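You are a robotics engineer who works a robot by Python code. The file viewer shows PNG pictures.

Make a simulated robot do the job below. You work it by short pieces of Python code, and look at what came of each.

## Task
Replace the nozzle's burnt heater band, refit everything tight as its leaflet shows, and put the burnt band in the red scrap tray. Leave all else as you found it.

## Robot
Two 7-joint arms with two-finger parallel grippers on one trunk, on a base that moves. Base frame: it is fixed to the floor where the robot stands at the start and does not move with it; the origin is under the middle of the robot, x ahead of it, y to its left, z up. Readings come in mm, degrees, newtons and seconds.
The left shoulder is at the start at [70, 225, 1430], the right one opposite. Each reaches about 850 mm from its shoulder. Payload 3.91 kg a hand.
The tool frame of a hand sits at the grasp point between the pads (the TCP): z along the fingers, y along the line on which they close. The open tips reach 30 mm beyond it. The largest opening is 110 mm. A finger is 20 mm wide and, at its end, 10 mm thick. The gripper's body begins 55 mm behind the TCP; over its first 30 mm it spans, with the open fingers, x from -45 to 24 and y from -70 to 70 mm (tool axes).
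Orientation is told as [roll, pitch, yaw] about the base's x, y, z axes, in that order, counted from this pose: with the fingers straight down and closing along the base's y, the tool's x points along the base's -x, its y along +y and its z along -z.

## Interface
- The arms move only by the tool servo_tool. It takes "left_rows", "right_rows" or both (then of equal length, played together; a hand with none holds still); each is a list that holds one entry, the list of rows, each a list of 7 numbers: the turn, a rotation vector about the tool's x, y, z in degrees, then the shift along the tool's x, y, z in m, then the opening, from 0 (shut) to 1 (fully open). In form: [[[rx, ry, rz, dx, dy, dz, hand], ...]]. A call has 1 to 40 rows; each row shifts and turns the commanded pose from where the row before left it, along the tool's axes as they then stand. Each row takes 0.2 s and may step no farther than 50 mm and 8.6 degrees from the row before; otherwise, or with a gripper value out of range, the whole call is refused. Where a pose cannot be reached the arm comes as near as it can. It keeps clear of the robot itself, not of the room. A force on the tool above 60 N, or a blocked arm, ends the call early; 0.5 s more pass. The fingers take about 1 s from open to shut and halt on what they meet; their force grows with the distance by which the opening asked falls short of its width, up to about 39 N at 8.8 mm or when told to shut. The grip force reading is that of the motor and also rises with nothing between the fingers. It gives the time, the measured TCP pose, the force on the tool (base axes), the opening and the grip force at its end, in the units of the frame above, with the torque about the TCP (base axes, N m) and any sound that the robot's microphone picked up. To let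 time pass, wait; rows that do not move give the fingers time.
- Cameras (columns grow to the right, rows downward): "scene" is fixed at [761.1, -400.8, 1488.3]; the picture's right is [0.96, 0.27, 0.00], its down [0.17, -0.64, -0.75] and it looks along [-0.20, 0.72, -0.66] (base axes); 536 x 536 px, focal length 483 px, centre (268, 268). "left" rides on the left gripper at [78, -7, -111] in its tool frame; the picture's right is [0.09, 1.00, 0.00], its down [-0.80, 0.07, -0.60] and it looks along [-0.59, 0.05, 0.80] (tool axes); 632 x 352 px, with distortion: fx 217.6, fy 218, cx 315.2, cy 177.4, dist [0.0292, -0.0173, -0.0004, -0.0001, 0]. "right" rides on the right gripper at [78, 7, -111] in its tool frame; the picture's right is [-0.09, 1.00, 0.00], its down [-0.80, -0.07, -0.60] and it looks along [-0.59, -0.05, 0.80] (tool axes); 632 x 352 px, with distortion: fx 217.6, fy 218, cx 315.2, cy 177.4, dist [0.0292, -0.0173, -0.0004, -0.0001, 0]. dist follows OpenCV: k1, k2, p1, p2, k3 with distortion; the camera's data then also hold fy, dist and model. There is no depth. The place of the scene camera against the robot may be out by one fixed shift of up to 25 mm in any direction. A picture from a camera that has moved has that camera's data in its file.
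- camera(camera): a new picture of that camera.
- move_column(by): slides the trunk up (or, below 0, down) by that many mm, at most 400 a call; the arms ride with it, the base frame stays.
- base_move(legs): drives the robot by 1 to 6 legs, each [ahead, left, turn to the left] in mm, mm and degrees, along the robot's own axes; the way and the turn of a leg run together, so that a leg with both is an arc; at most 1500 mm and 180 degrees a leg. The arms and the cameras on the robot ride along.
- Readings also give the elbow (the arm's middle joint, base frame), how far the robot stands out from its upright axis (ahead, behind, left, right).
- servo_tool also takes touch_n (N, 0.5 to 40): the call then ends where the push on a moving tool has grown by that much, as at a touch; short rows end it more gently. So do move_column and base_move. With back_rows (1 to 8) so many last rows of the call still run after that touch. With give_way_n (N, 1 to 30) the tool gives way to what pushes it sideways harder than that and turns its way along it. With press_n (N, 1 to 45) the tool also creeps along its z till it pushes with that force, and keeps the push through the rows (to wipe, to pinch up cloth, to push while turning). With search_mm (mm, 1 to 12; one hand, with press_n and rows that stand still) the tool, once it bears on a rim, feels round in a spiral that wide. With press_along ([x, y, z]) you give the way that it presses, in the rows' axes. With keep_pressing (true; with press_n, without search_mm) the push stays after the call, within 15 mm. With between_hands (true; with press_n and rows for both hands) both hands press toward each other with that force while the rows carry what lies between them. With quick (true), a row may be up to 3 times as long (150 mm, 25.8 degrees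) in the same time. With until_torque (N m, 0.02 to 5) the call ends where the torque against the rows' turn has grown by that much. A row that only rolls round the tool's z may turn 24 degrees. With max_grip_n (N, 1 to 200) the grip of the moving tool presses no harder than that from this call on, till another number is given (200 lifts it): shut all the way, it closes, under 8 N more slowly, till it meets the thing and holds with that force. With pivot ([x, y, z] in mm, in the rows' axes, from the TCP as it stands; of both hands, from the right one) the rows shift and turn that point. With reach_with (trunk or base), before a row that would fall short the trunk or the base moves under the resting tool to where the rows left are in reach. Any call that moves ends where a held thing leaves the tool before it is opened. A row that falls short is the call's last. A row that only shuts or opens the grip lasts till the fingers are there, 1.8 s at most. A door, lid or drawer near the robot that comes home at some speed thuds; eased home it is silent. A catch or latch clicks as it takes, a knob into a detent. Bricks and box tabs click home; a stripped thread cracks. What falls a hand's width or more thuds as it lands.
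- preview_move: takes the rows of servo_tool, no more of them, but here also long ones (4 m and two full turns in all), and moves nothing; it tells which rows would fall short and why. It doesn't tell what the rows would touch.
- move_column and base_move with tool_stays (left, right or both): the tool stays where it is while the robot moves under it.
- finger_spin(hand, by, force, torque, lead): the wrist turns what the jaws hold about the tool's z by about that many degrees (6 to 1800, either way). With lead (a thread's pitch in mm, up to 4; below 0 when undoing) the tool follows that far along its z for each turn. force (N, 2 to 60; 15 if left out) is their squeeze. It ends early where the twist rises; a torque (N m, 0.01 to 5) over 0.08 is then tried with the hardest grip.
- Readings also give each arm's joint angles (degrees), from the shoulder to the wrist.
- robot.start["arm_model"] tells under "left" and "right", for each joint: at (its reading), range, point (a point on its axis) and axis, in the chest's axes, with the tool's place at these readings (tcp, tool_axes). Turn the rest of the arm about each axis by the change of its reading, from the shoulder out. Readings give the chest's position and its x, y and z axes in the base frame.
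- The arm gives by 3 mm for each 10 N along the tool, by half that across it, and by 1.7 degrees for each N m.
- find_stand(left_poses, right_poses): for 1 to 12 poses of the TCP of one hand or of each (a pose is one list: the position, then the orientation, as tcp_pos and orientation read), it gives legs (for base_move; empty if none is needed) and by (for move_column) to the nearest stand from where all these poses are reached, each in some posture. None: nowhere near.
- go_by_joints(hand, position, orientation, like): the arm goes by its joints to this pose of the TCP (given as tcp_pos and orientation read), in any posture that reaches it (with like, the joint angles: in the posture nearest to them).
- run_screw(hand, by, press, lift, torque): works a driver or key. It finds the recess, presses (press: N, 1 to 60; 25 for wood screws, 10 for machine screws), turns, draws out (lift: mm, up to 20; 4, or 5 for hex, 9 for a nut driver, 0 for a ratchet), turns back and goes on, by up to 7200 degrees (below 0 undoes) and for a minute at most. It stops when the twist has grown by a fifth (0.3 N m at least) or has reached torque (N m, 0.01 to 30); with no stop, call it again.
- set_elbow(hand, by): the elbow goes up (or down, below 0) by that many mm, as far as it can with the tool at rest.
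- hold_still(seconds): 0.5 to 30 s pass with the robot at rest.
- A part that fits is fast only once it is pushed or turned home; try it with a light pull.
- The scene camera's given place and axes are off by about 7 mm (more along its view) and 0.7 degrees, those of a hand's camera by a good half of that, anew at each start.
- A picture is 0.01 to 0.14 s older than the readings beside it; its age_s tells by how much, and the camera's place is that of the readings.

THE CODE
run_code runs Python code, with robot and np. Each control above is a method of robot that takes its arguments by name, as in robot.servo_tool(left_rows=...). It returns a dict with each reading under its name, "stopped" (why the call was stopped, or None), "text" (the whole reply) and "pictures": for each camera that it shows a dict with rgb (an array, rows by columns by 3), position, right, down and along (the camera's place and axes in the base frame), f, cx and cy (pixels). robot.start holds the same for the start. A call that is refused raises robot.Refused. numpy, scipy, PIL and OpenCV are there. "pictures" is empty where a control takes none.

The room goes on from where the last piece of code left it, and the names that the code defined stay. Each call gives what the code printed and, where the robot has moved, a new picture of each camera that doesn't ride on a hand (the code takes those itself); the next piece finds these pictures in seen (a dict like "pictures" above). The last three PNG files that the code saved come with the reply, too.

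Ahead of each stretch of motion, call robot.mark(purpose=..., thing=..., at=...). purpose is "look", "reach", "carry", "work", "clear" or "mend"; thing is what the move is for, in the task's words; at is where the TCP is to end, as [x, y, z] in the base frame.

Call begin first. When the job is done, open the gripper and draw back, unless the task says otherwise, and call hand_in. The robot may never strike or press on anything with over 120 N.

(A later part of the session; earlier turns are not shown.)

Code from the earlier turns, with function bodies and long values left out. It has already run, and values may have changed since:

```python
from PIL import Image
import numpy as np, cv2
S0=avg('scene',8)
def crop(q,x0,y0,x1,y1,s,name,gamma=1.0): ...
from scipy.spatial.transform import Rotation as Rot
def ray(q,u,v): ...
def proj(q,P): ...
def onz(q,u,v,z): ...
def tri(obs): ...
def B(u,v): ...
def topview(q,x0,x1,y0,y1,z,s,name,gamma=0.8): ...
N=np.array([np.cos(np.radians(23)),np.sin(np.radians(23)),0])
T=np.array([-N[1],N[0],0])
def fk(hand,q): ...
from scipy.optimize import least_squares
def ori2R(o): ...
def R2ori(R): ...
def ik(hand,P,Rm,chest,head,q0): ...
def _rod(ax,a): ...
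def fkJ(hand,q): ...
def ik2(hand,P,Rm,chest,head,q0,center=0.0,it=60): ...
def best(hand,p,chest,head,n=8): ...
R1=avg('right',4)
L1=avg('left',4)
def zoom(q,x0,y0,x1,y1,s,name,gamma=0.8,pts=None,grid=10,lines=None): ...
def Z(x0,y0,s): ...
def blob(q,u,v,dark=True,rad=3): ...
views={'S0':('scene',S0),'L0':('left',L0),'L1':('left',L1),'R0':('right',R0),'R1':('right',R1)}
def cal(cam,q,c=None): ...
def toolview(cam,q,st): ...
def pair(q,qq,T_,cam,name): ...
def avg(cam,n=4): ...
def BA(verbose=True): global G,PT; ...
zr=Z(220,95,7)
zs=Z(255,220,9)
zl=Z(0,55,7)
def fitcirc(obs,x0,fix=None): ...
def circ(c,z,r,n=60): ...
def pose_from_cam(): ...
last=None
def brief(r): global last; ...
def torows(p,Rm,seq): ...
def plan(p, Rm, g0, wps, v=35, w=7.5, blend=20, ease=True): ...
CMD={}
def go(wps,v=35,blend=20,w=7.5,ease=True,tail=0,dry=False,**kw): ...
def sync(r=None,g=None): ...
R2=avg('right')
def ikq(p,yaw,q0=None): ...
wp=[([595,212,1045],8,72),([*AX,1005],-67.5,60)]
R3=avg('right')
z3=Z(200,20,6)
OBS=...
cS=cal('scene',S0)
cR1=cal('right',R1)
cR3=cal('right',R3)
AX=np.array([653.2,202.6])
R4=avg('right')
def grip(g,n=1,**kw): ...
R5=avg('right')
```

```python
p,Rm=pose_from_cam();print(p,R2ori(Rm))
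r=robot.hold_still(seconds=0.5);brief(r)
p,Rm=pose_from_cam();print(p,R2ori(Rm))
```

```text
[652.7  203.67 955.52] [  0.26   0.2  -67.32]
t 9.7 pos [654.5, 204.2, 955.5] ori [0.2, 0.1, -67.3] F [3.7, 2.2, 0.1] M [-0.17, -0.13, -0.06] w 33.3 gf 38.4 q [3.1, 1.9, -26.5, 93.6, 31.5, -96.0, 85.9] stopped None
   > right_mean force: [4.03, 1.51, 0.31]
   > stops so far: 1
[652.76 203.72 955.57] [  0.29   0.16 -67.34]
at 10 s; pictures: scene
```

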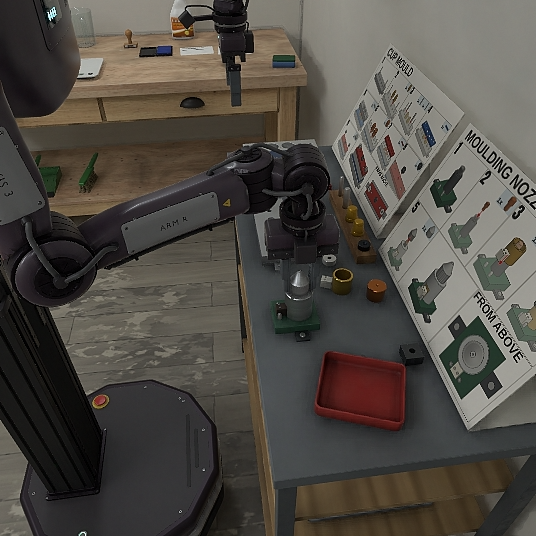

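```python
robot.mark(purpose="work",thing="nozzle cap",at=[653,203,955])
r=robot.servo_tool(right_rows=[[[0,0,-0.7,0,0.0007,0,0]]]);brief(r)
prev=0
for i in range(5):
    r=robot.servo_tool(right_rows=[[[0,0,-0.8,0,0,0,0]]]);brief(r)
    m=abs(r['right_moment'][2])
    if m<prev-0.05 or (i>=1 and m<0.1):break
    prev=m
p,Rm=pose_from_cam();print(p,R2ori(Rm))
```

```text
t 10.1 pos [654.5, 204.2, 955.5] ori [0.2, 0.1, -67.2] F [5.0, 0.8, 0.7] M [-0.03, 0.31, -0.2] w 33.3 gf 39.0 q [3.2, 1.9, -26.4, 93.5, 31.4, -96.0, 85.9] stopped None
   > right joints allow a turn about the tool's z of: [120.0, -230.0]
   > stops so far: 1
t 10.4 pos [654.5, 204.2, 955.5] ori [0.3, 0.2, -66.8] F [3.1, 1.4, 1.2] M [-0.07, 0.31, -0.24] w 33.3 gf 39.2 q [3.2, 1.9, -26.4, 93.5, 31.3, -96.0, 85.6] stopped None
   > right joints allow a turn about the tool's z of: [120.0, -230.0]
   > stops so far: 1
t 10.8 pos [654.5, 204.2, 955.5] ori [0.2, 0.0, -65.6] F [3.3, 0.0, 1.4] M [0.12, 0.12, -0.21] w 33.3 gf 39.1 q [3.1, 1.9, -26.3, 93.6, 30.7, -95.9, 84.9] stopped None
   > right joints allow a turn about the tool's z of: [120.0, -230.0]
   > stops so far: 1
t 11.2 pos [654.4, 204.2, 955.5] ori [0.1, 0.1, -65.0] F [2.7, 0.3, 1.4] M [0.17, -0.16, -0.2] w 33.3 gf 38.7 q [3.1, 1.9, -26.2, 93.6, 30.4, -96.0, 84.4] stopped None
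   > right joints allow a turn about the tool's z of: [130.0, -230.0]
   > stops so far: 1
t 11.6 pos [654.4, 204.2, 955.5] ori [0.1, 0.2, -64.1] F [1.9, 0.0, 1.9] M [0.13, 0.09, -0.15] w 33.3 gf 39.4 q [3.1, 1.8, -26.1, 93.5, 30.1, -95.9, 83.8] stopped None
   > right joints allow a turn about the tool's z of: [130.0, -230.0]
   > stops so far: 1
[653.34 203.44 956.9 ] [  0.2    0.07 -64.13]
at 12 s; pictures: scene
```

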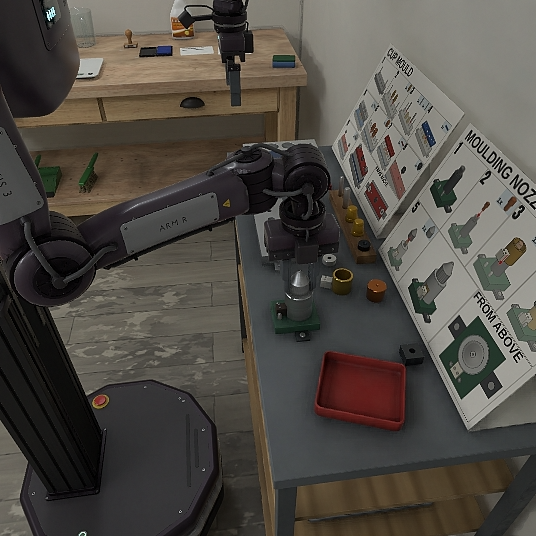

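```python
robot.mark(purpose="work",thing="nozzle cap",at=[653,203,962])
r=robot.finger_spin(hand='right',by=-1440,force=25,lead=-2);brief(r)
p,Rm=pose_from_cam();print(p,R2ori(Rm))
R6=avg('right');S6=avg('scene')
zoom(R6,220,60,420,215,6,'a.png');zoom(S6,255,220,405,350,9,'b.png',0.7)
```

```text
t 74.1 pos [654.1, 200.7, 961.0] ori [0.2, 0.2, 146.8] F [0.5, -0.3, -0.6] M [0.0, 0.02, 0.02] w 51.4 gf 0.0 q [2.0, -4.5, -8.0, 93.5, -36.2, -97.5, -79.1] stopped None
   > right_mean force: [-0.06, -0.08, -0.31]
   > stops so far: 1
   > fingers rolled: -930.0
   > strokes: 6
[655.2  203.31 960.25] [  0.33   0.25 146.68]
at 74 s; pictures: scene, a.png, b.png
```

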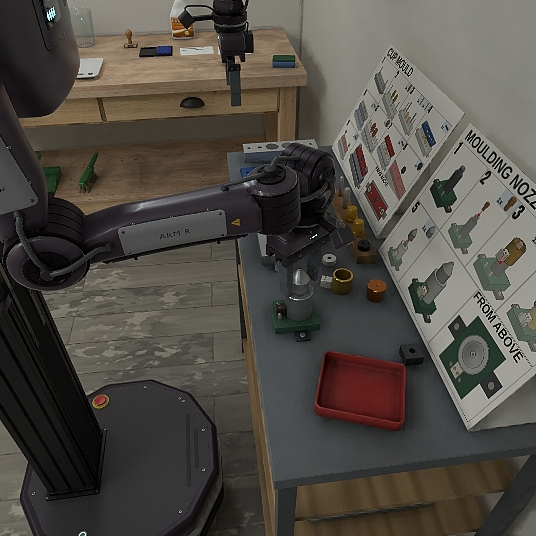

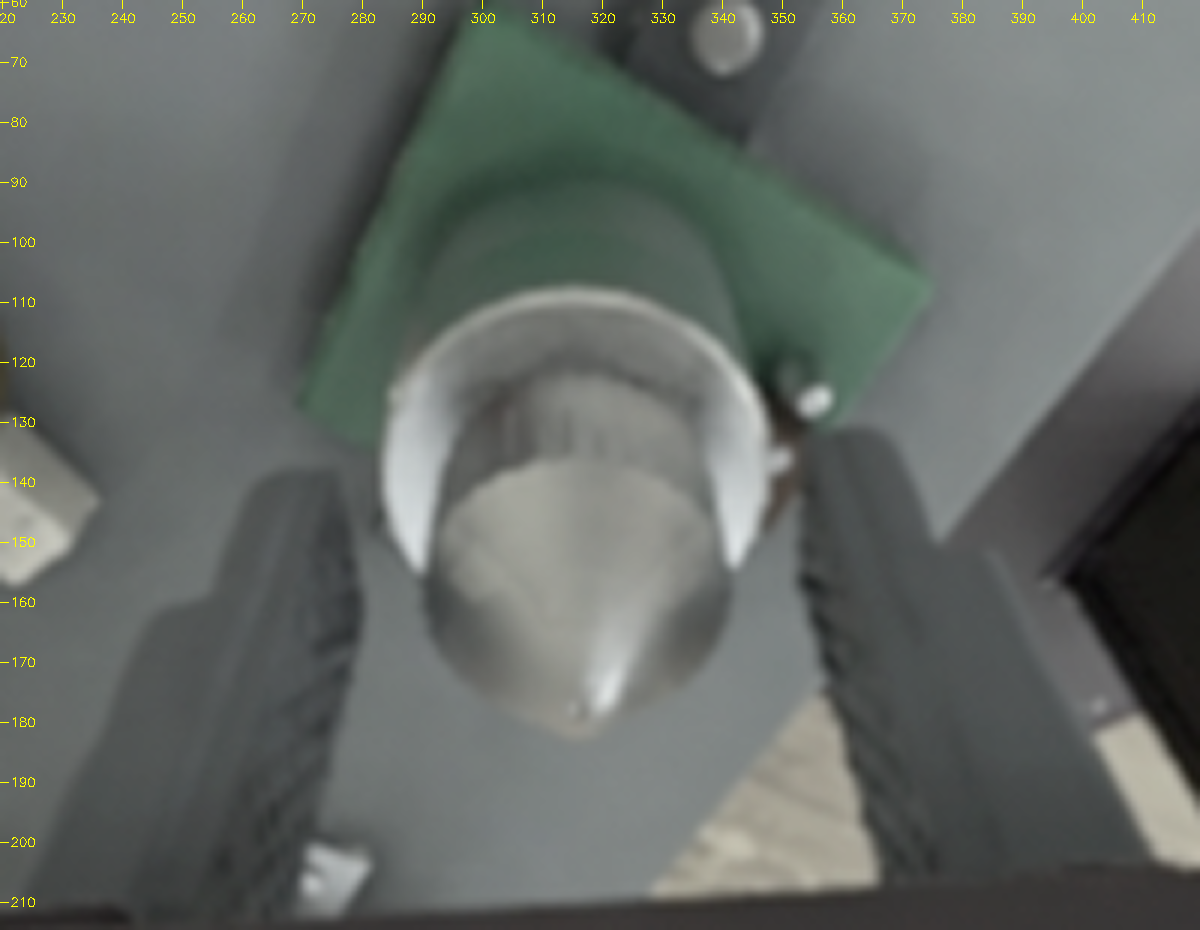

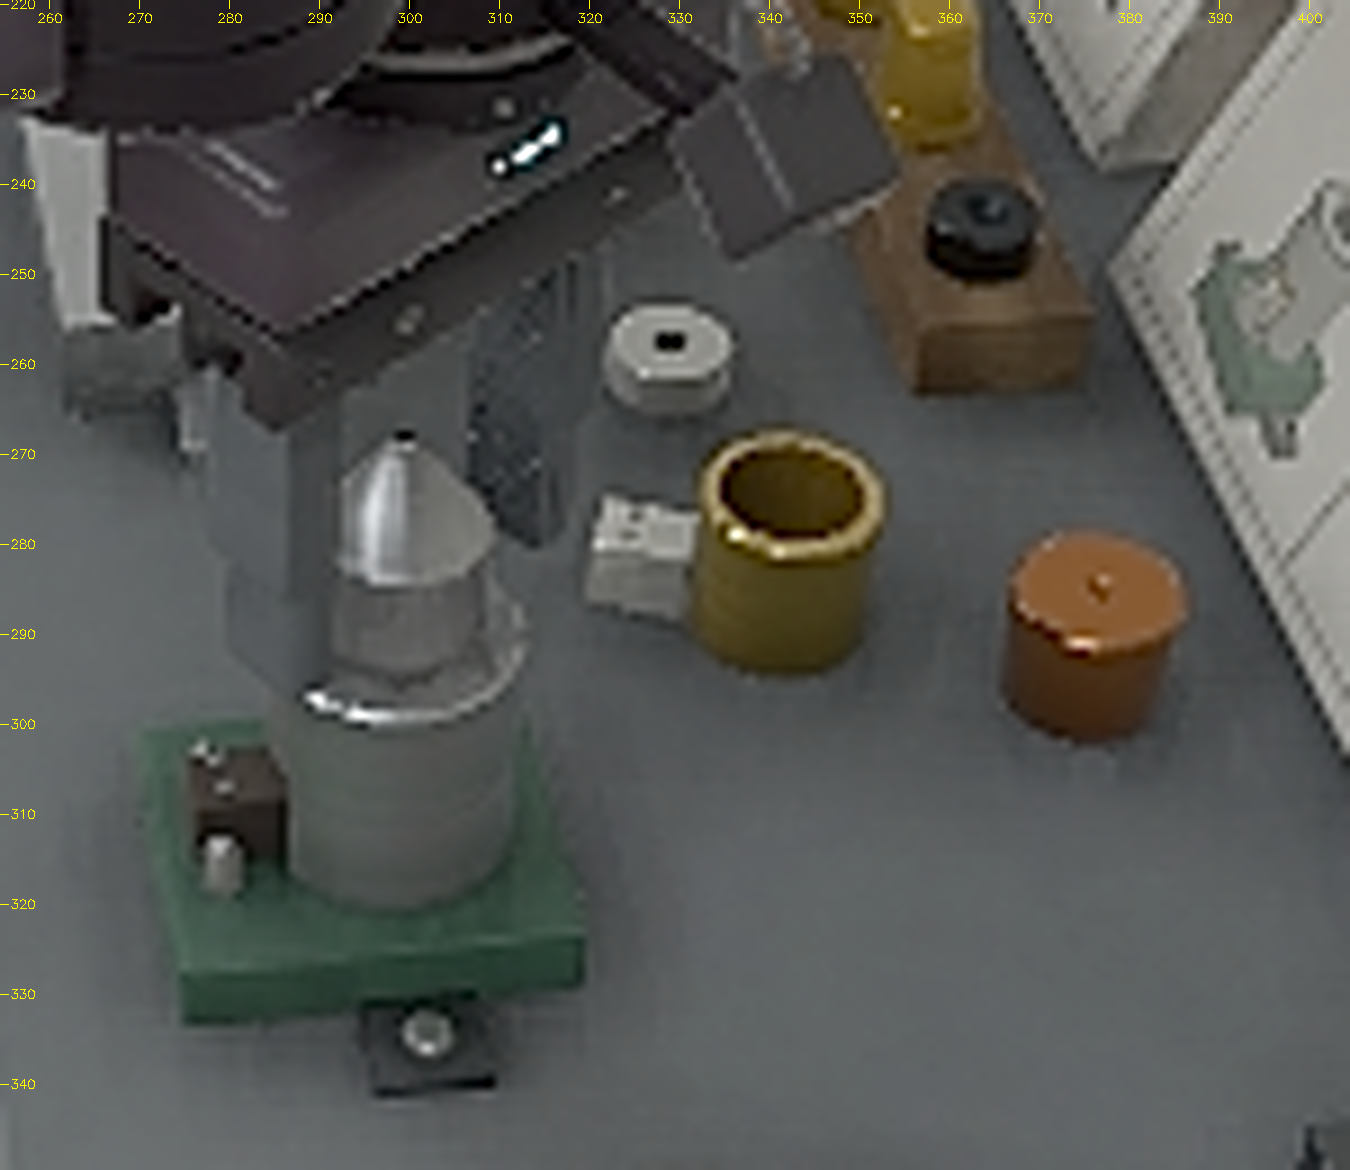

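```python
cS=cal('scene',S0)
for z in (945.4,949.3,950.6):print(z,proj(cS,[[AX[0]+17*0.17,AX[1]-17*.985,z]]),zs(402,603),zs(402,585))
robot.mark(purpose="work",thing="nozzle cap",at=[653,203,965])
r=robot.finger_spin(hand='right',by=-1080,force=20,lead=-2);brief(r)
p,Rm=pose_from_cam();print(p,R2ori(Rm))
R7=avg('right');S7=avg('scene')
zoom(R7,220,60,420,215,6,'a.png');zoom(S7,255,220,405,350,9,'b.png',0.7)
```

```text
945.4 [[298.64 286.49]] (299.22222222222223, 286.55555555555554) (299.22222222222223, 284.55555555555554)
949.3 [[298.72 284.77]] (299.22222222222223, 286.55555555555554) (299.22222222222223, 284.55555555555554)
950.6 [[298.75 284.2 ]] (299.22222222222223, 286.55555555555554) (299.22222222222223, 284.55555555555554)
t 139.9 pos [654.8, 201.7, 962.6] ori [0.2, -0.5, -163.0] F [-0.4, -0.1, -0.5] M [-0.01, 0.01, -0.01] w 109.6 gf 0.0 q [2.0, -5.0, -7.8, 93.7, -35.0, -98.2, -130.5] stopped None
   > right_mean force: [0.09, 0.23, -0.25]
   > stops so far: 1
   > fingers rolled: -398.0
   > strokes: 4
[653.21 202.76 963.14] [   0.2    -0.47 -163.1 ]
at 140 s; pictures: scene, a.png, b.png
```

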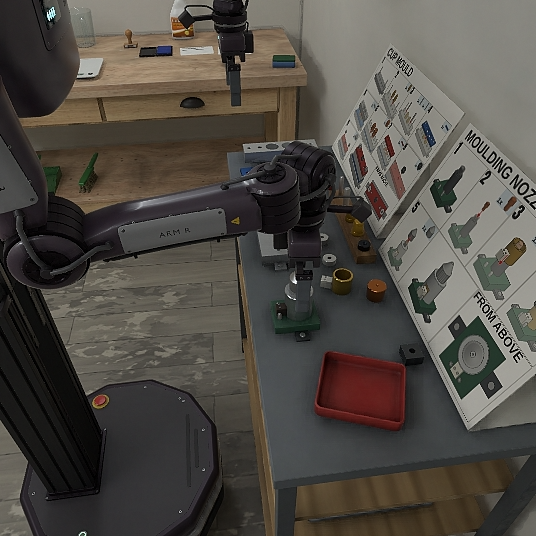

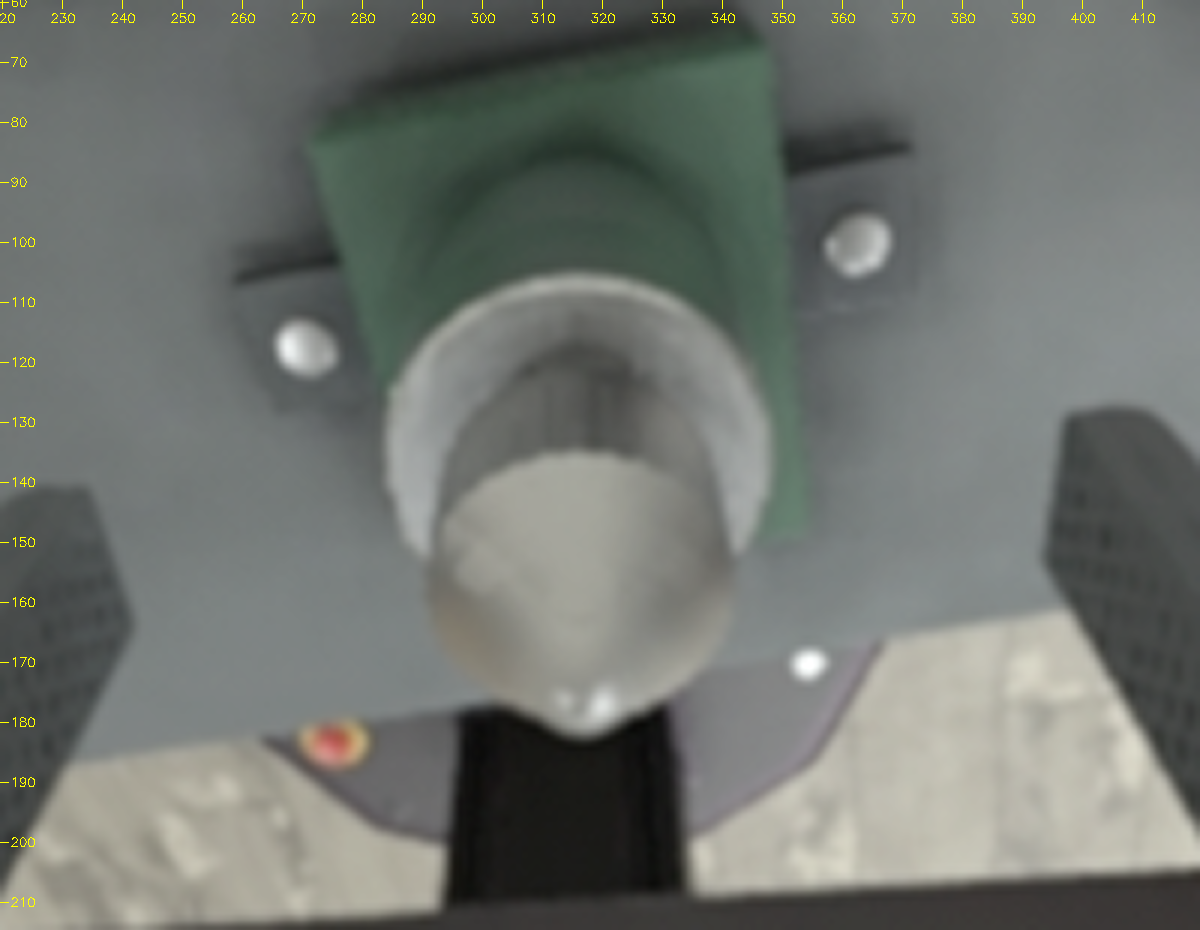

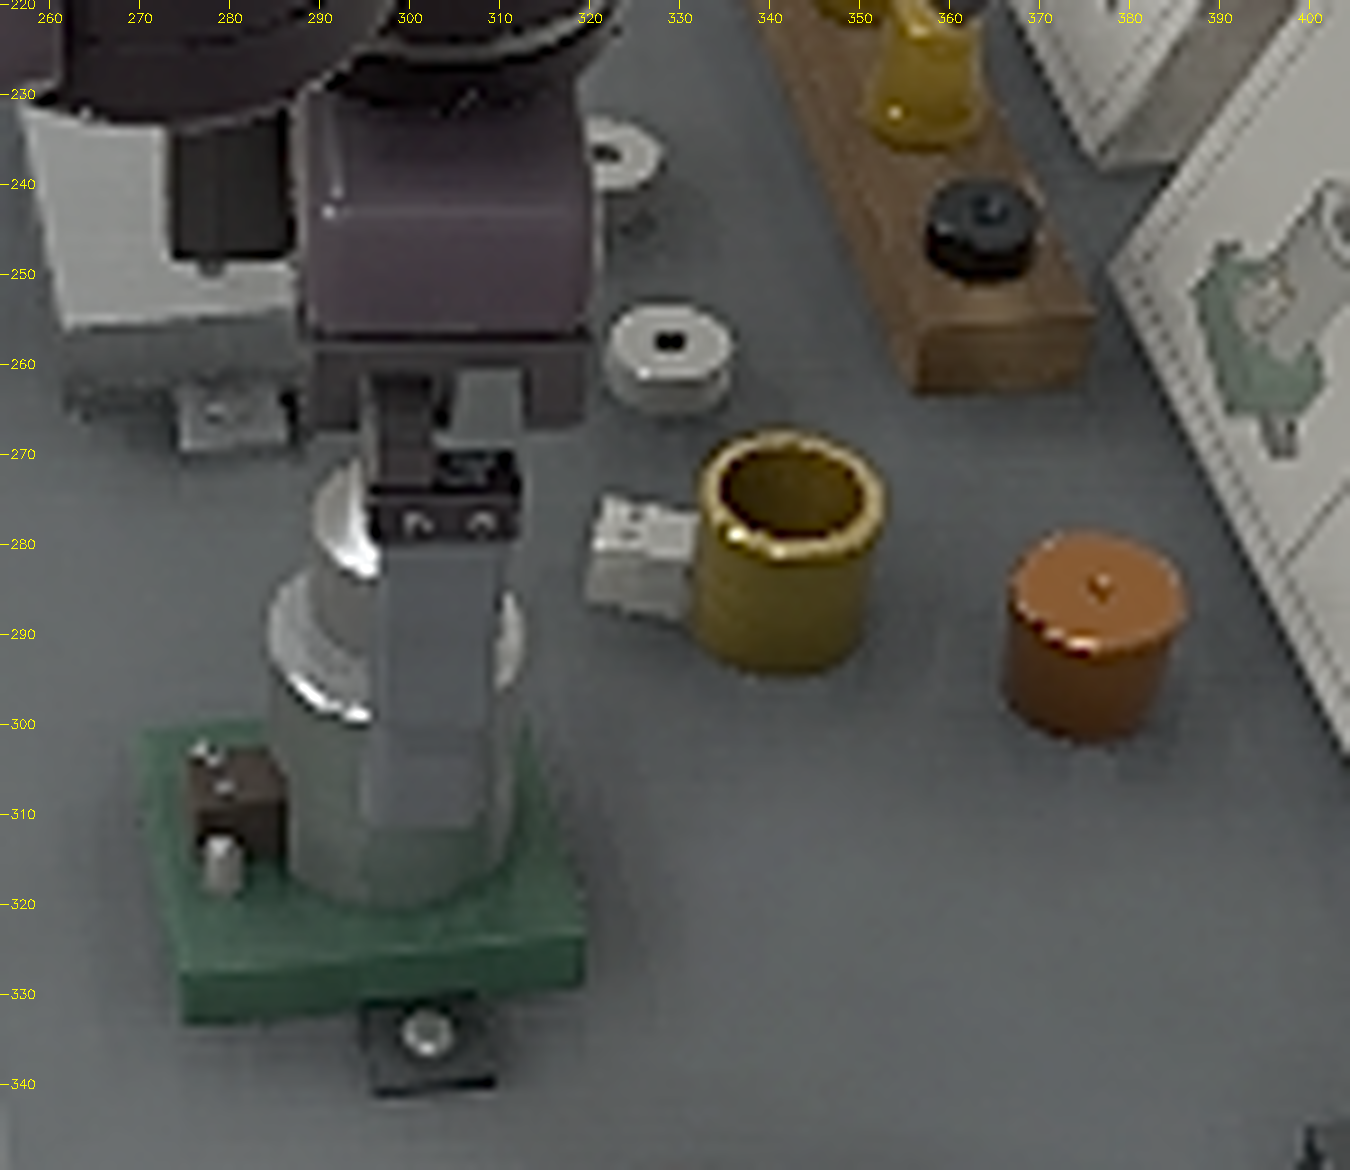

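```python
print(last['text'])
z6=Z(220,60,6)
def capfit(q,cone,cover):
    c=cal('right',q)
    def fr(pts,r,z=None,xy=None):
        def f(x):
            zz=z if z is not None else x[0];cc=x[:2] if xy is None else xy
            return [np.hypot(*(onz(c,*z6(u,v),zz)[:2]-cc))-r for u,v in pts]
        s=least_squares(f,AX if xy is None else [950.]);return s.x,s.fun
    xy,e=fr(cover,25.1,z=921.1);print('cover',xy,e,'cone z',fr(cone,17.2,xy=xy))
capfit(R4,[(590,486),(520,503),(670,505)],[(590,325),(392,510),(786,490),(460,375),(720,372)])
capfit(R6,[(580,457),(500,477),(655,477)],[(578,286),(382,470),(771,460),(450,334),(705,333)])
capfit(R7,[(578,449),(500,469),(655,467)],[(578,271),(385,455),(773,445),(450,320),(705,317)])
d=np.abs(S7['rgb'].astype(int)-S6['rgb']).sum(2)
zoom(S0,280,258,320,305,14,'t1.png',0.7,grid=5);zoom(S6,280,258,320,305,14,'t2.png',0.7,grid=5);zoom(S7,280,258,320,305,14,'t3.png',0.7,grid=5)
def hcat(names,out):
    a=[np.array(Image.open(n)) for n in names];Image.fromarray(np.hstack(a)).save(out)
    import os
    for n in names:os.remove(n)
hcat(['t1.png','t2.png','t3.png'],'a.png')
crop(R7,0,0,632,352,2,'right.png')
```

```text
t: 139.9
left_tcp_pos: [415.8, 591.4, 1118.1]
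left_orientation: [-0.2, 0.0, 23.5]
left_wrist_force: [0.3, -0.2, 0.0]
left_mean force: [-0.09, -0.03, -0.03]
left_moment: [-0.02, -0.02, 0.01]
left_grip_width: 110.4
left_grip_force: 0.0
left_joint angles: [-35.5, 120.5, 12.1, 121.7, -54.5, 7.5, 136.9]
left_elbow: [178.6, 632.2, 1546.4]
right_tcp_pos: [654.8, 201.7, 962.6]
right_orientation: [0.2, -0.5, -163.0]
right_wrist_force: [-0.4, -0.1, -0.5]
right_mean force: [0.09, 0.23, -0.25]
right_moment: [-0.01, 0.01, -0.01]
right_grip_width: 109.6
right_grip_force: 0.0
right_joint angles: [2.0, -5.0, -7.8, 93.7, -35.0, -98.2, -130.5]
right_elbow: [381.9, -15.6, 1133.4]
trunk travel left (down, up): [-925.0, 15.0]
robot x, y, heading: [211.4, 120.0, 24.1]
stands out: [543.0, 265.0, 565.0, 282.0]
chest position: [213.6, 125.9, 1430.3]
chest axes: [[0.9164, 0.4002, -0.0031], [-0.4002, 0.9164, -0.0015], [0.0023, 0.0026, 1.0]]
stops so far: 1
fingers rolled: -398.0
strokes: 4
cover [654.3  202.28] [ 0.36 -0.17 -0.25 -0.26 -0.13] cone z (array([945.37]), array([ 0.11, -0.01, -0.12]))
cover [655.65 202.06] [ 0.35 -0.31 -0.37 -0.21 -0.12] cone z (array([949.28]), array([ 0.15,  0.03, -0.21]))
cover [654.93 202.17] [ 0.28 -0.17 -0.15 -0.13 -0.18] cone z (array([951.15]), array([ 0.09,  0.08, -0.18]))
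at 140 s; pictures: a.png, right.png
```

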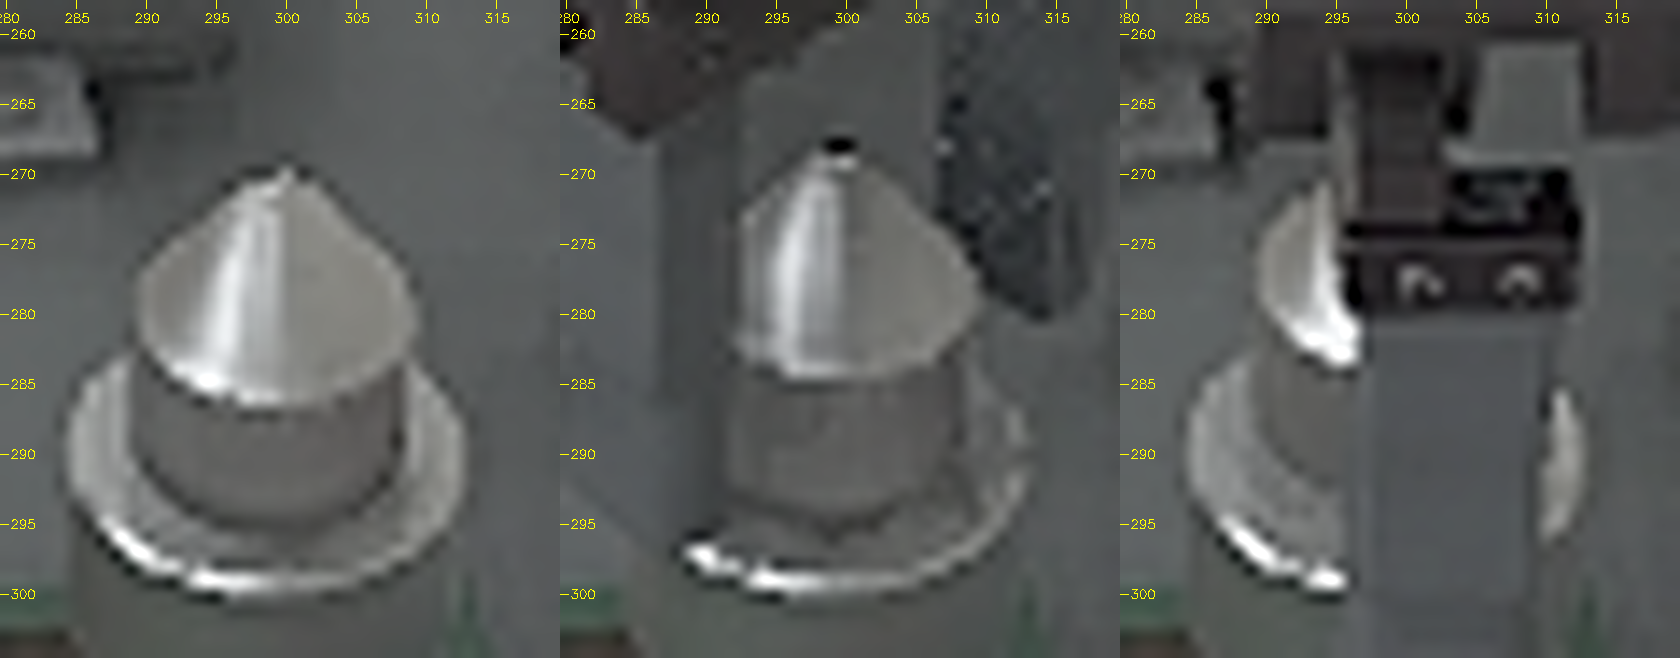

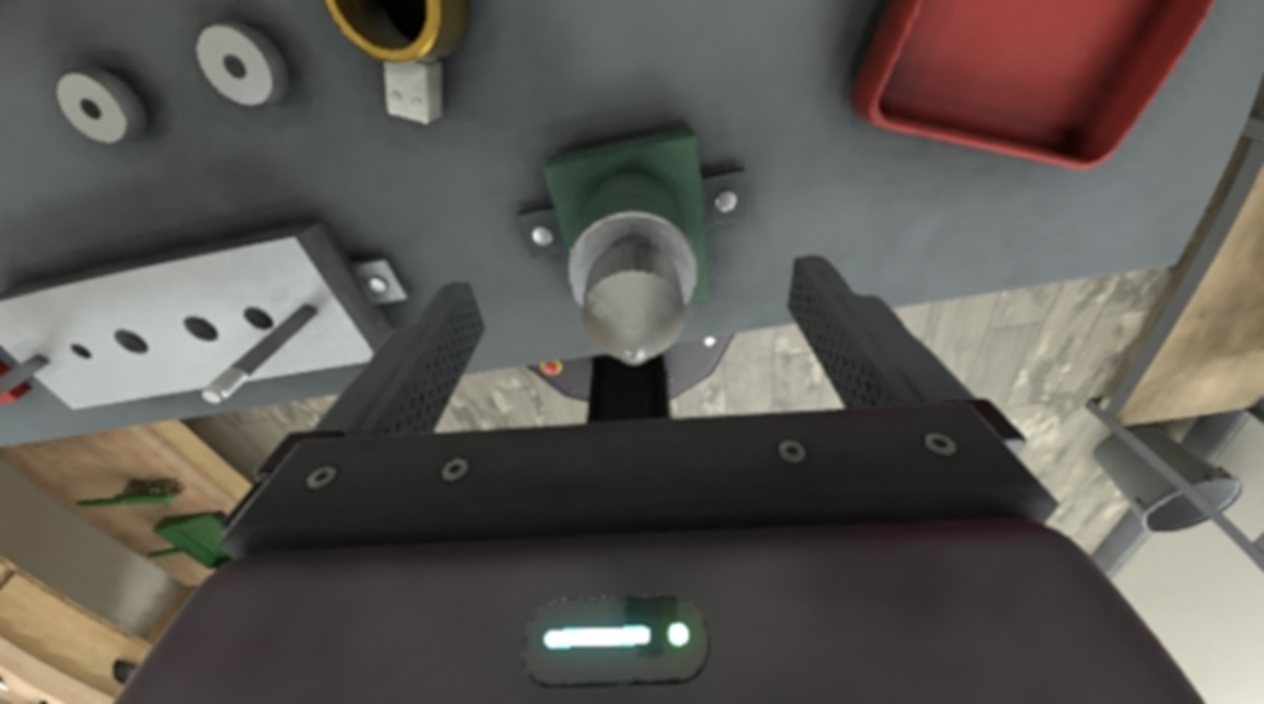

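```python
AX=np.array([654.4,202.3])
CMD.update(p=np.array([654.0,202.2,962.9]),R=ori2R([0.2,-0.48,-163.05]),g=110)
def rollrows(deg,dz,g0,g1=None,step=24):
    n=int(np.ceil((abs(deg)-0.001)/step))+1
    w=np.ones(n);w[0]=w[-1]=0.5;w/=w.sum()
    g1=g0 if g1 is None else g1
    return [[0,0,float(deg*x),0,0,float(-dz*x/1000),float((g0+(g1-g0)*min(1,(i+1)/max(1,n-3)))/110)] for i,x in enumerate(w)]
first=torows(CMD['p'],CMD['R'],[(np.array([*AX,961.5]),ori2R([0,0,-171]),100)])
for back in (336,360):
    rows=first+rollrows(back,-2,100,44)+rollrows(-back,2.5,0)
    print(len(rows),robot.preview_move(right_rows=[rows])['text'])
```

```text
31 every row is in reach
33 right hand would fall short: row 28 (row 28: the arm would meet the robot's body; short by 1.0 mm and 24.0 degrees; another posture of the arm reaches the last pose; with reach_with the robot looks for a place from which the rows are in reach)
at 140 s; pictures: scene
```

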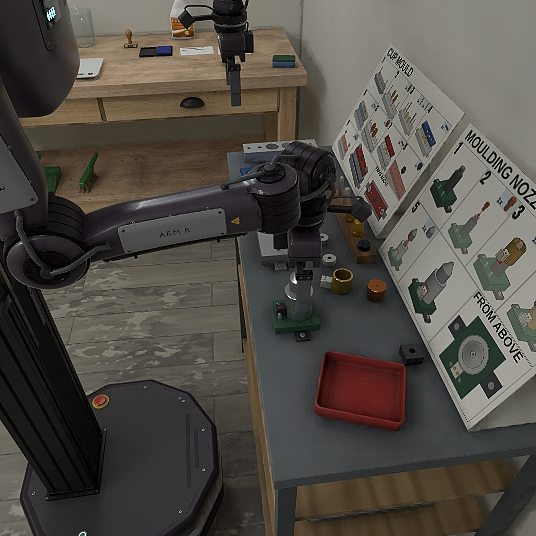

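```python
def still(g,n=1):return [[0,0,0,0,0,0,g/110]]*n
def apply_rows(rows):
    p,Rm=CMD['p'].copy(),CMD['R'].copy()
    for r_ in rows:
        p=p+Rm@np.array(r_[3:6])*1000;Rm=Rm@Rot.from_rotvec(r_[:3],degrees=True).as_matrix()
    CMD.update(p=p,R=Rm,g=rows[-1][6]*110)
def run(rows,pre=True,**kw):
    if pre:
        t=robot.preview_move(right_rows=[rows])['text']
        if 'every row is in reach' not in t:print('PREVIEW',t);raise RuntimeError('preview')
    r=robot.servo_tool(right_rows=[rows],**kw);brief(r);apply_rows(rows)
    if r['stopped']:sync(r)
    return r
robot.mark(purpose="work",thing="nozzle cap",at=[654,202,961])
first=torows(CMD['p'],CMD['R'],[(np.array([*AX,957.8]),ori2R([0,0,-171]),100)])
run(first+rollrows(366,0,100,43)+still(27)+rollrows(-182,0.76+1.2,27)+still(27,3))
print(CMD['p'],R2ori(CMD['R']))
```

```text
t 142.4 pos [654.8, 202.5, 958.6] ori [-0.2, -0.1, 39.9] F [-0.4, -0.2, 0.6] M [0.01, 0.0, -0.02] w 67.4 gf 0.1 q [3.5, 2.2, -26.5, 93.7, 31.6, -96.5, -21.3] stopped stopped in row 9 (right hand): the arm was blocked (arm near the robot's body); the commanded pose is now the measured one
   > right joints allow a turn about the tool's z of: [230.0, -220.0]
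   > stops so far: 2
   > stopped in row 9 (right hand): the arm was blocked (arm near the robot's body); the commanded pose is now the measured one
[654.8 202.5 958.6] [-0.2 -0.1 39.9]
at 142 s; pictures: scene
```

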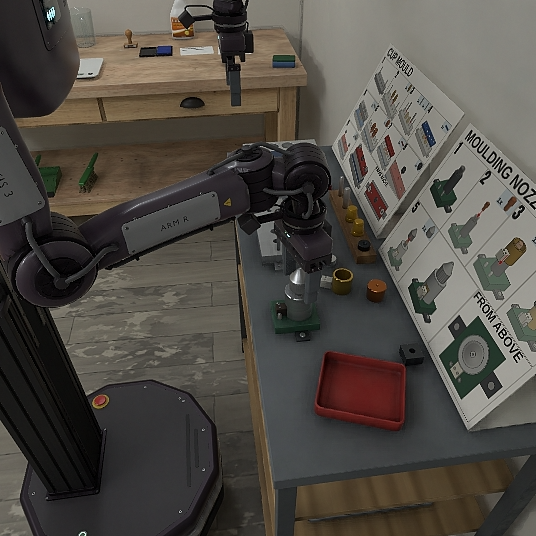

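```python
for dz in (8,4,0,-4,-8,-14):
    rows=[[0,0,0,0,0,-dz/1000,0.6]]+[[0,0,2,0,0,0,0.6]]*35
    print(958.6+dz,robot.preview_move(right_rows=[rows])['text'][:170])
    rows=[[0,0,0,0,0,-dz/1000,0.6]]+[[0,0,-2,0,0,0,0.6]]*35
    print('   neg',robot.preview_move(right_rows=[rows])['text'][:170])
```

```text
966.6 every row is in reach
   neg every row is in reach
962.6 every row is in reach
   neg every row is in reach
958.6 every row is in reach
   neg every row is in reach
954.6 every row is in reach
   neg every row is in reach
950.6 every row is in reach
   neg every row is in reach
944.6 every row is in reach
   neg every row is in reach
at 142 s; pictures: scene
```

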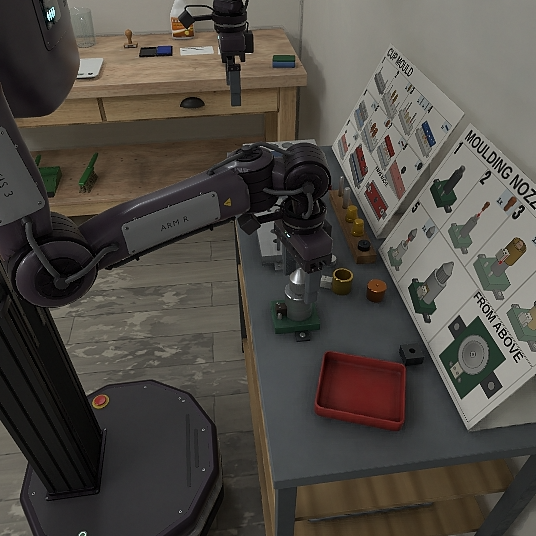

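```python
p,Rm=pose_from_cam();print(p,R2ori(Rm))
CMD['p']=(CMD['p']+p)/2;CMD['g']=67
robot.mark(purpose="work",thing="nozzle cap",at=[654,202,961])
first=torows(CMD['p'],CMD['R'],[(np.array([*AX,958]),ori2R([0,0,40]),45)])
run(first+still(27)+rollrows(-175,0.73+1.2,27,step=18)+still(27,3))
print(CMD['p'],R2ori(CMD['R']))
```

```text
[656.31 203.52 959.81] [-0.19 -0.04 39.77]
t 146.1 pos [654.5, 202.0, 958.8] ori [0.2, 0.4, -144.4] F [4.0, 1.4, -1.5] M [0.04, -0.13, 0.01] w 33.1 gf 26.4 q [3.3, -6.2, -4.3, 91.5, -51.7, -97.4, -136.0] stopped None
   > right_mean force: [4.41, 1.19, -1.27]
   > right joints allow a turn about the tool's z of: [170.0, -50.0]
   > stops so far: 2
[654.4  202.3  959.93] [   0.    0. -145.]
at 146 s; pictures: scene
```

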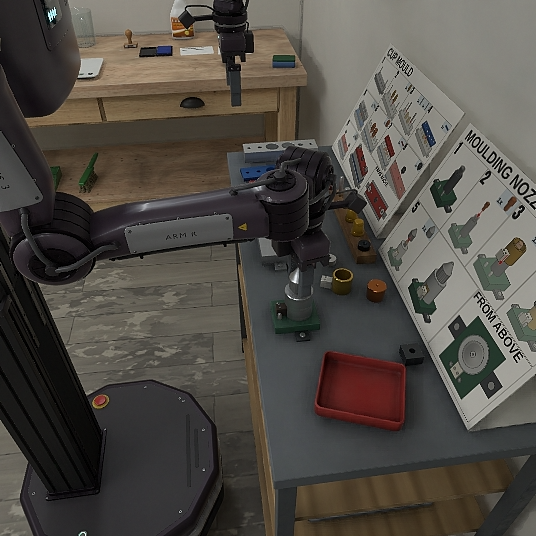

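```python
capb=927.6;turned=1331+175
def unstroke(deg=160,bias=2.0):
    global capb,turned
    dz=(capb+31.3)-CMD['p'][2]
    r=run(still(43)+rollrows(deg,dz,43,step=20)+still(27)+rollrows(-deg,1.5*deg/360+bias,27,step=20)+still(27,3))
    capb+=1.5*deg/360;turned+=deg;print('capb',capb,'turned',turned,'cmd',CMD['p'])
    return r
r=unstroke()
```

```text
t 152.9 pos [653.7, 200.8, 960.2] ori [-0.1, 0.1, -144.8] F [0.2, 0.0, -1.3] M [-0.02, 0.02, 0.0] w 33.4 gf 26.5 q [3.6, -6.8, -3.5, 91.2, -53.2, -98.2, -134.7] stopped None
   > right_mean force: [0.04, 0.03, -1.64]
   > right joints allow a turn about the tool's z of: [170.0, -30.0]
   > stops so far: 2
capb 928.2666666666667 turned 1666 cmd [654.4  202.3  961.57]
at 153 s; pictures: scene
```

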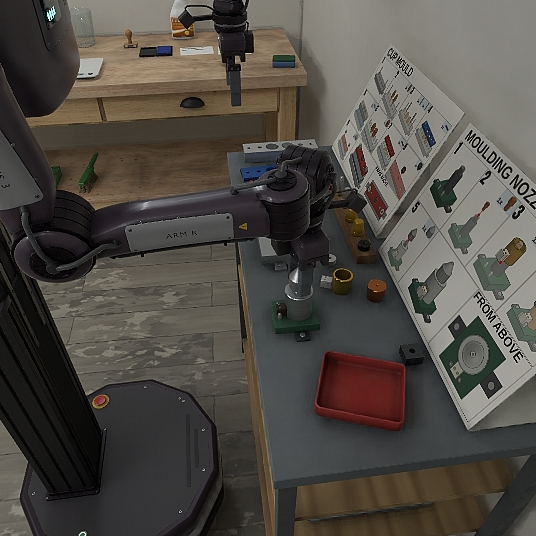

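```python
robot.mark(purpose="carry",thing="nozzle cap",at=[654,202,966])
r=run([[0,0,0,0,0,-0.0015,27/110]]*3+still(27,2),touch_n=5)
S8=avg('scene');R8=avg('right')
zoom(R8,220,60,420,215,6,'a.png');zoom(S8,255,220,405,350,9,'b.png',0.7)
```

```text
t 154.2 pos [653.6, 200.6, 963.0] ori [-0.1, 0.1, -144.9] F [-0.3, -0.6, -1.6] M [-0.02, 0.02, 0.03] w 33.4 gf 26.3 q [3.5, -7.5, -2.9, 91.8, -53.3, -99.0, -135.2] stopped None
   > right_mean force: [0.28, 0.11, -1.64]
   > right joints allow a turn about the tool's z of: [160.0, -20.0]
   > stops so far: 2
at 154 s; pictures: scene, a.png, b.png
```

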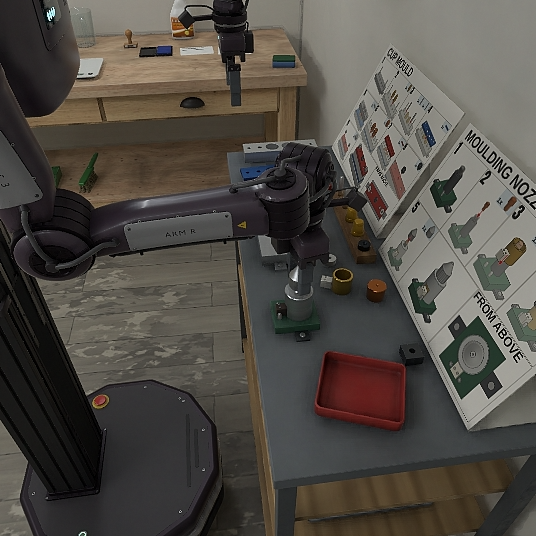

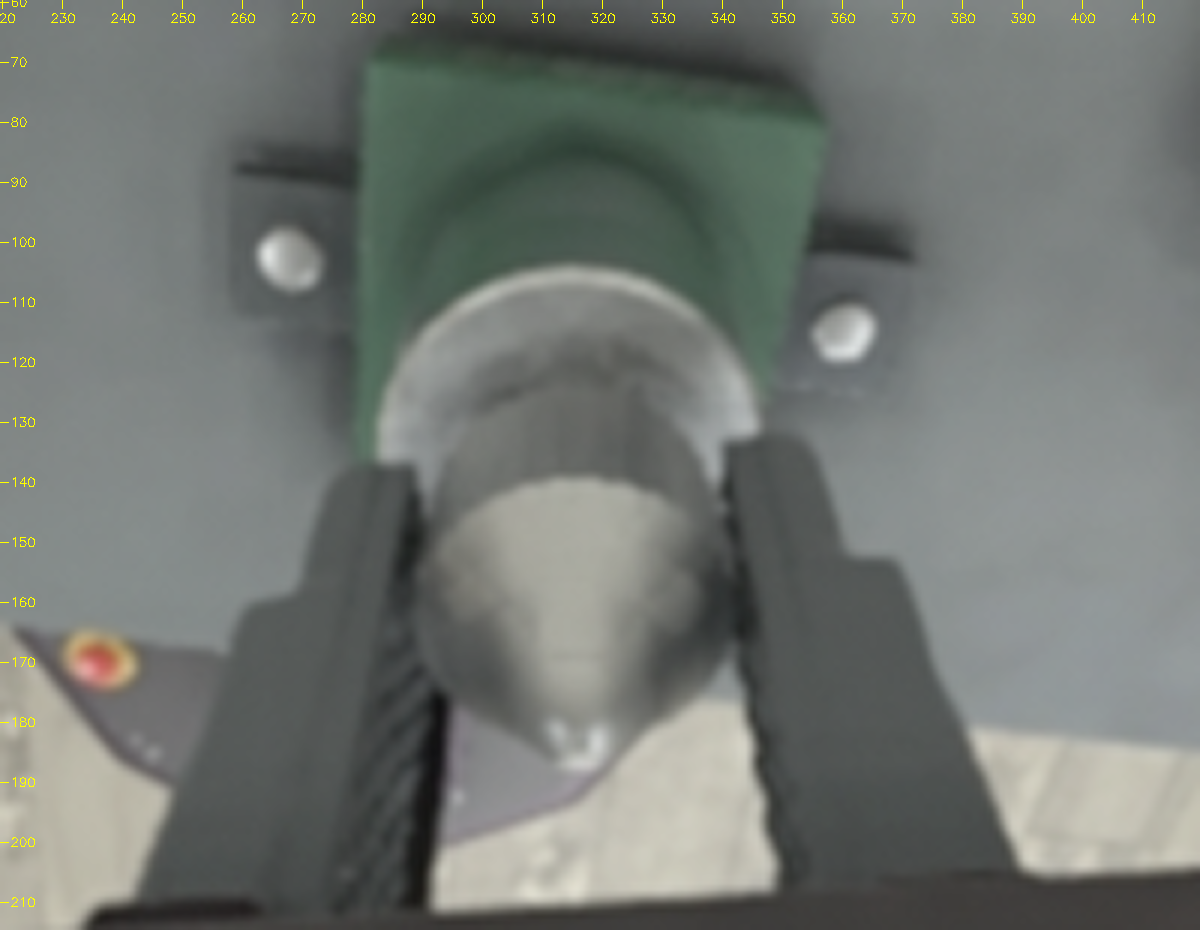

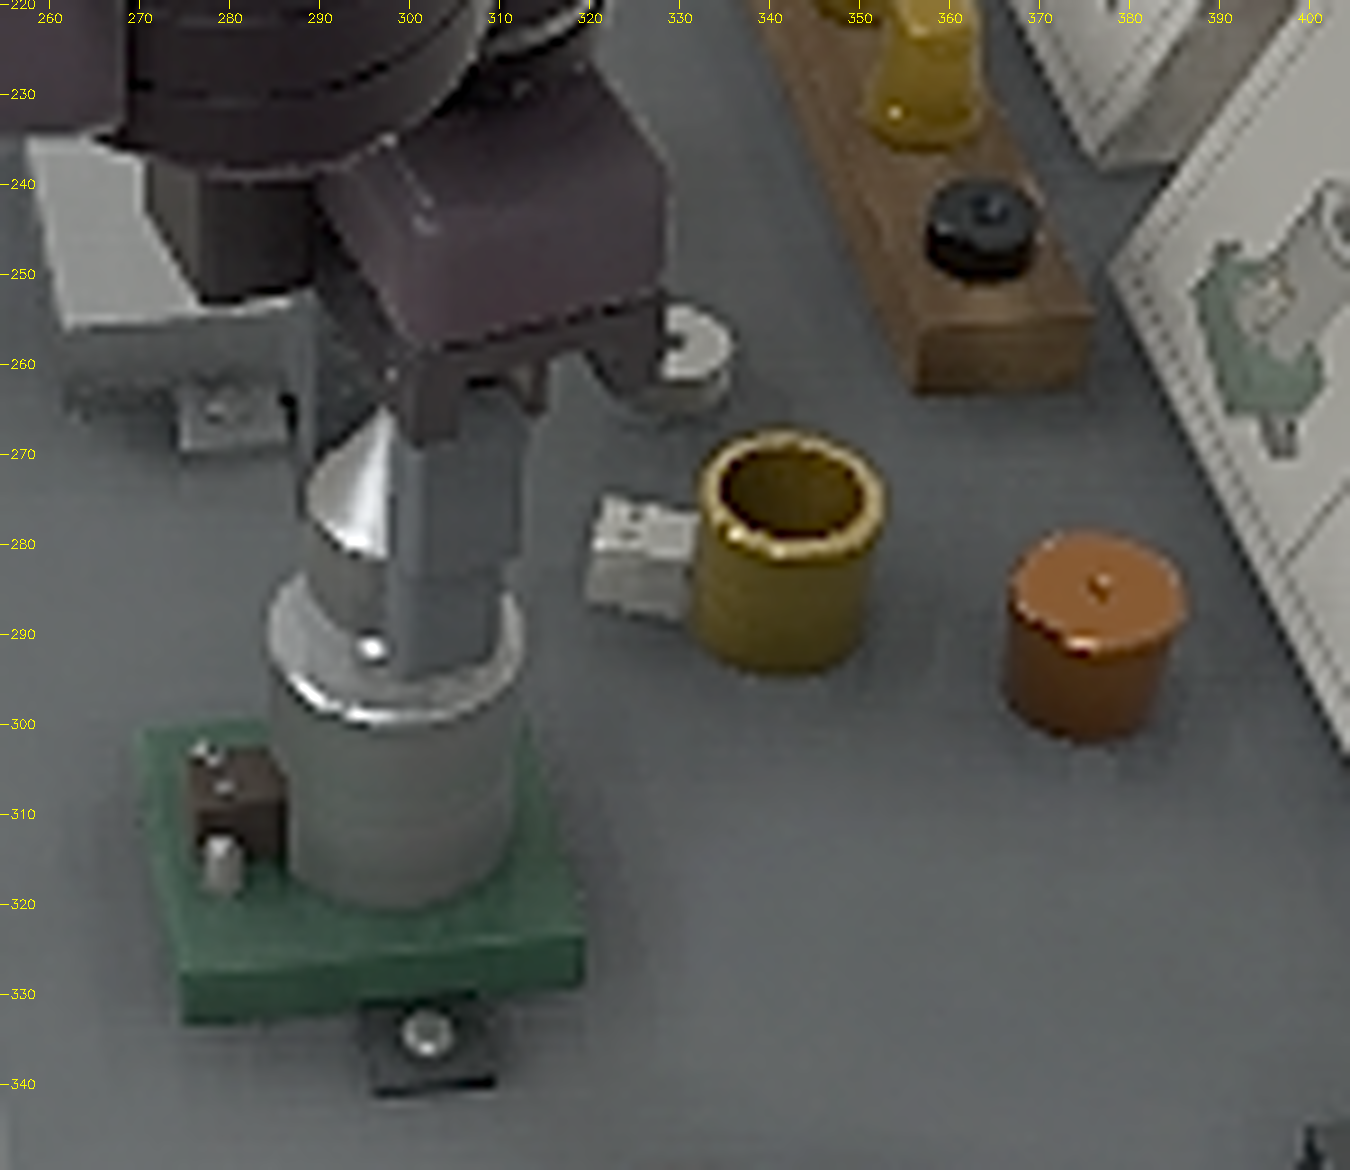

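```python
cS=cal('scene',S0)
for n,(u,v,z) in {'leaf bl':(1135/3,750/3,851),'leaf br':(1405/3,1292/3,851),'tray1':(980/3,1055/3,875),'tray2':(1220/3,1093/3,875),'tray3':(1208/3,1275/3,875),'tray4':(945/3,1225/3,875),'copper':(*zs(1100,590),880)}.items():
    P=onz(cS,u,v,z);print(n,P,P@N,P@T)
o,d=ray(cS,1410/3,372/3);tl=onz(cS,1135/3,750/3,851)@T;P=o+d*(tl-o@T)/(d@T);print('leaf top',P,P@N)
CAPXY=np.array([797.,207.]);CAPLIFT=dict(p=CMD['p'].copy(),R=CMD['R'].copy())
wp=[([*AX,1012],200,27),([*CAPXY,1000],130,27),([*CAPXY,890],112,27)]
seq=go(wp,v=22,blend=12,dry=True)
print(np.array([s[0] for s in seq]))
```

```text
leaf bl [775.2  440.47 851.  ] 885.6813717001294 102.56497340057199
leaf br [945.41  48.54 851.  ] 889.2166207548582 -324.7175343417208
tray1 [720.64 119.66 875.  ] 710.1102456647443 -171.43332842609612
tray2 [848.17 127.8  875.  ] 830.6807031507948 -213.7713369300478
tray3 [849.08  16.66 875.  ] 788.09596728597 -316.4237420892632
tray4 [723.2   10.37 875.  ] 669.7647029687437 -273.03437033575244
copper [782.81 296.56 880.  ] 836.449489673271 -32.885698105003065
leaf top [ 893.18  490.55 1124.63] 1013.8469586087153
19 every row is in reach
[[ 654.4   202.3   976.45]
 [ 654.4   202.3   997.21]
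 [ 659.15  202.46 1010.74]
 [ 672.97  202.91 1010.44]
 [ 687.39  203.39 1009.22]
 [ 701.81  203.86 1008.01]
 [ 716.22  204.34 1006.8 ]
 [ 730.64  204.81 1005.58]
 [ 745.06  205.29 1004.37]
 [ 759.48  205.76 1003.16]
 [ 773.9   206.24 1001.94]
 [ 788.32  206.71 1000.73]
 [ 796.74  206.99  991.39]
 [ 797.    207.    970.97]
 [ 797.    207.    950.21]
 [ 797.    207.    929.45]
 [ 797.    207.    908.69]
 [ 797.    207.    895.19]
 [ 797.    207.    890.  ]]
at 154 s; pictures: scene
```

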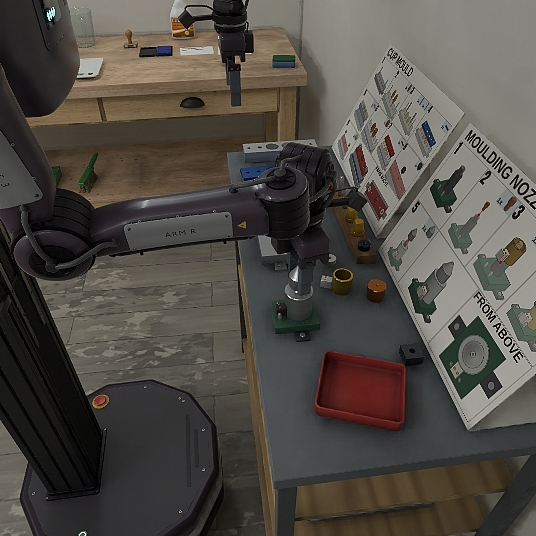

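```python
robot.mark(purpose="carry",thing="nozzle cap",at=[797,207,882])
go([([*AX,1012],200,27)],v=10)
S9=avg('scene');R9=avg('right')
zoom(R9,220,20,420,215,6,'a.png');zoom(S9,255,220,405,350,9,'b.png',0.7)
```

```text
t 156.4 pos [654.9, 202.0, 1010.2] ori [-0.3, -0.2, -159.8] F [-0.4, 0.1, -0.9] M [0.0, 0.0, -0.03] w 33.4 gf 26.3 q [1.3, -7.9, -7.4, 101.4, -28.4, -105.5, -141.3] stopped None
   > right joints allow a turn about the tool's z of: [130.0, -10.0]
   > stops so far: 2
at 156 s; pictures: scene, a.png, b.png
```

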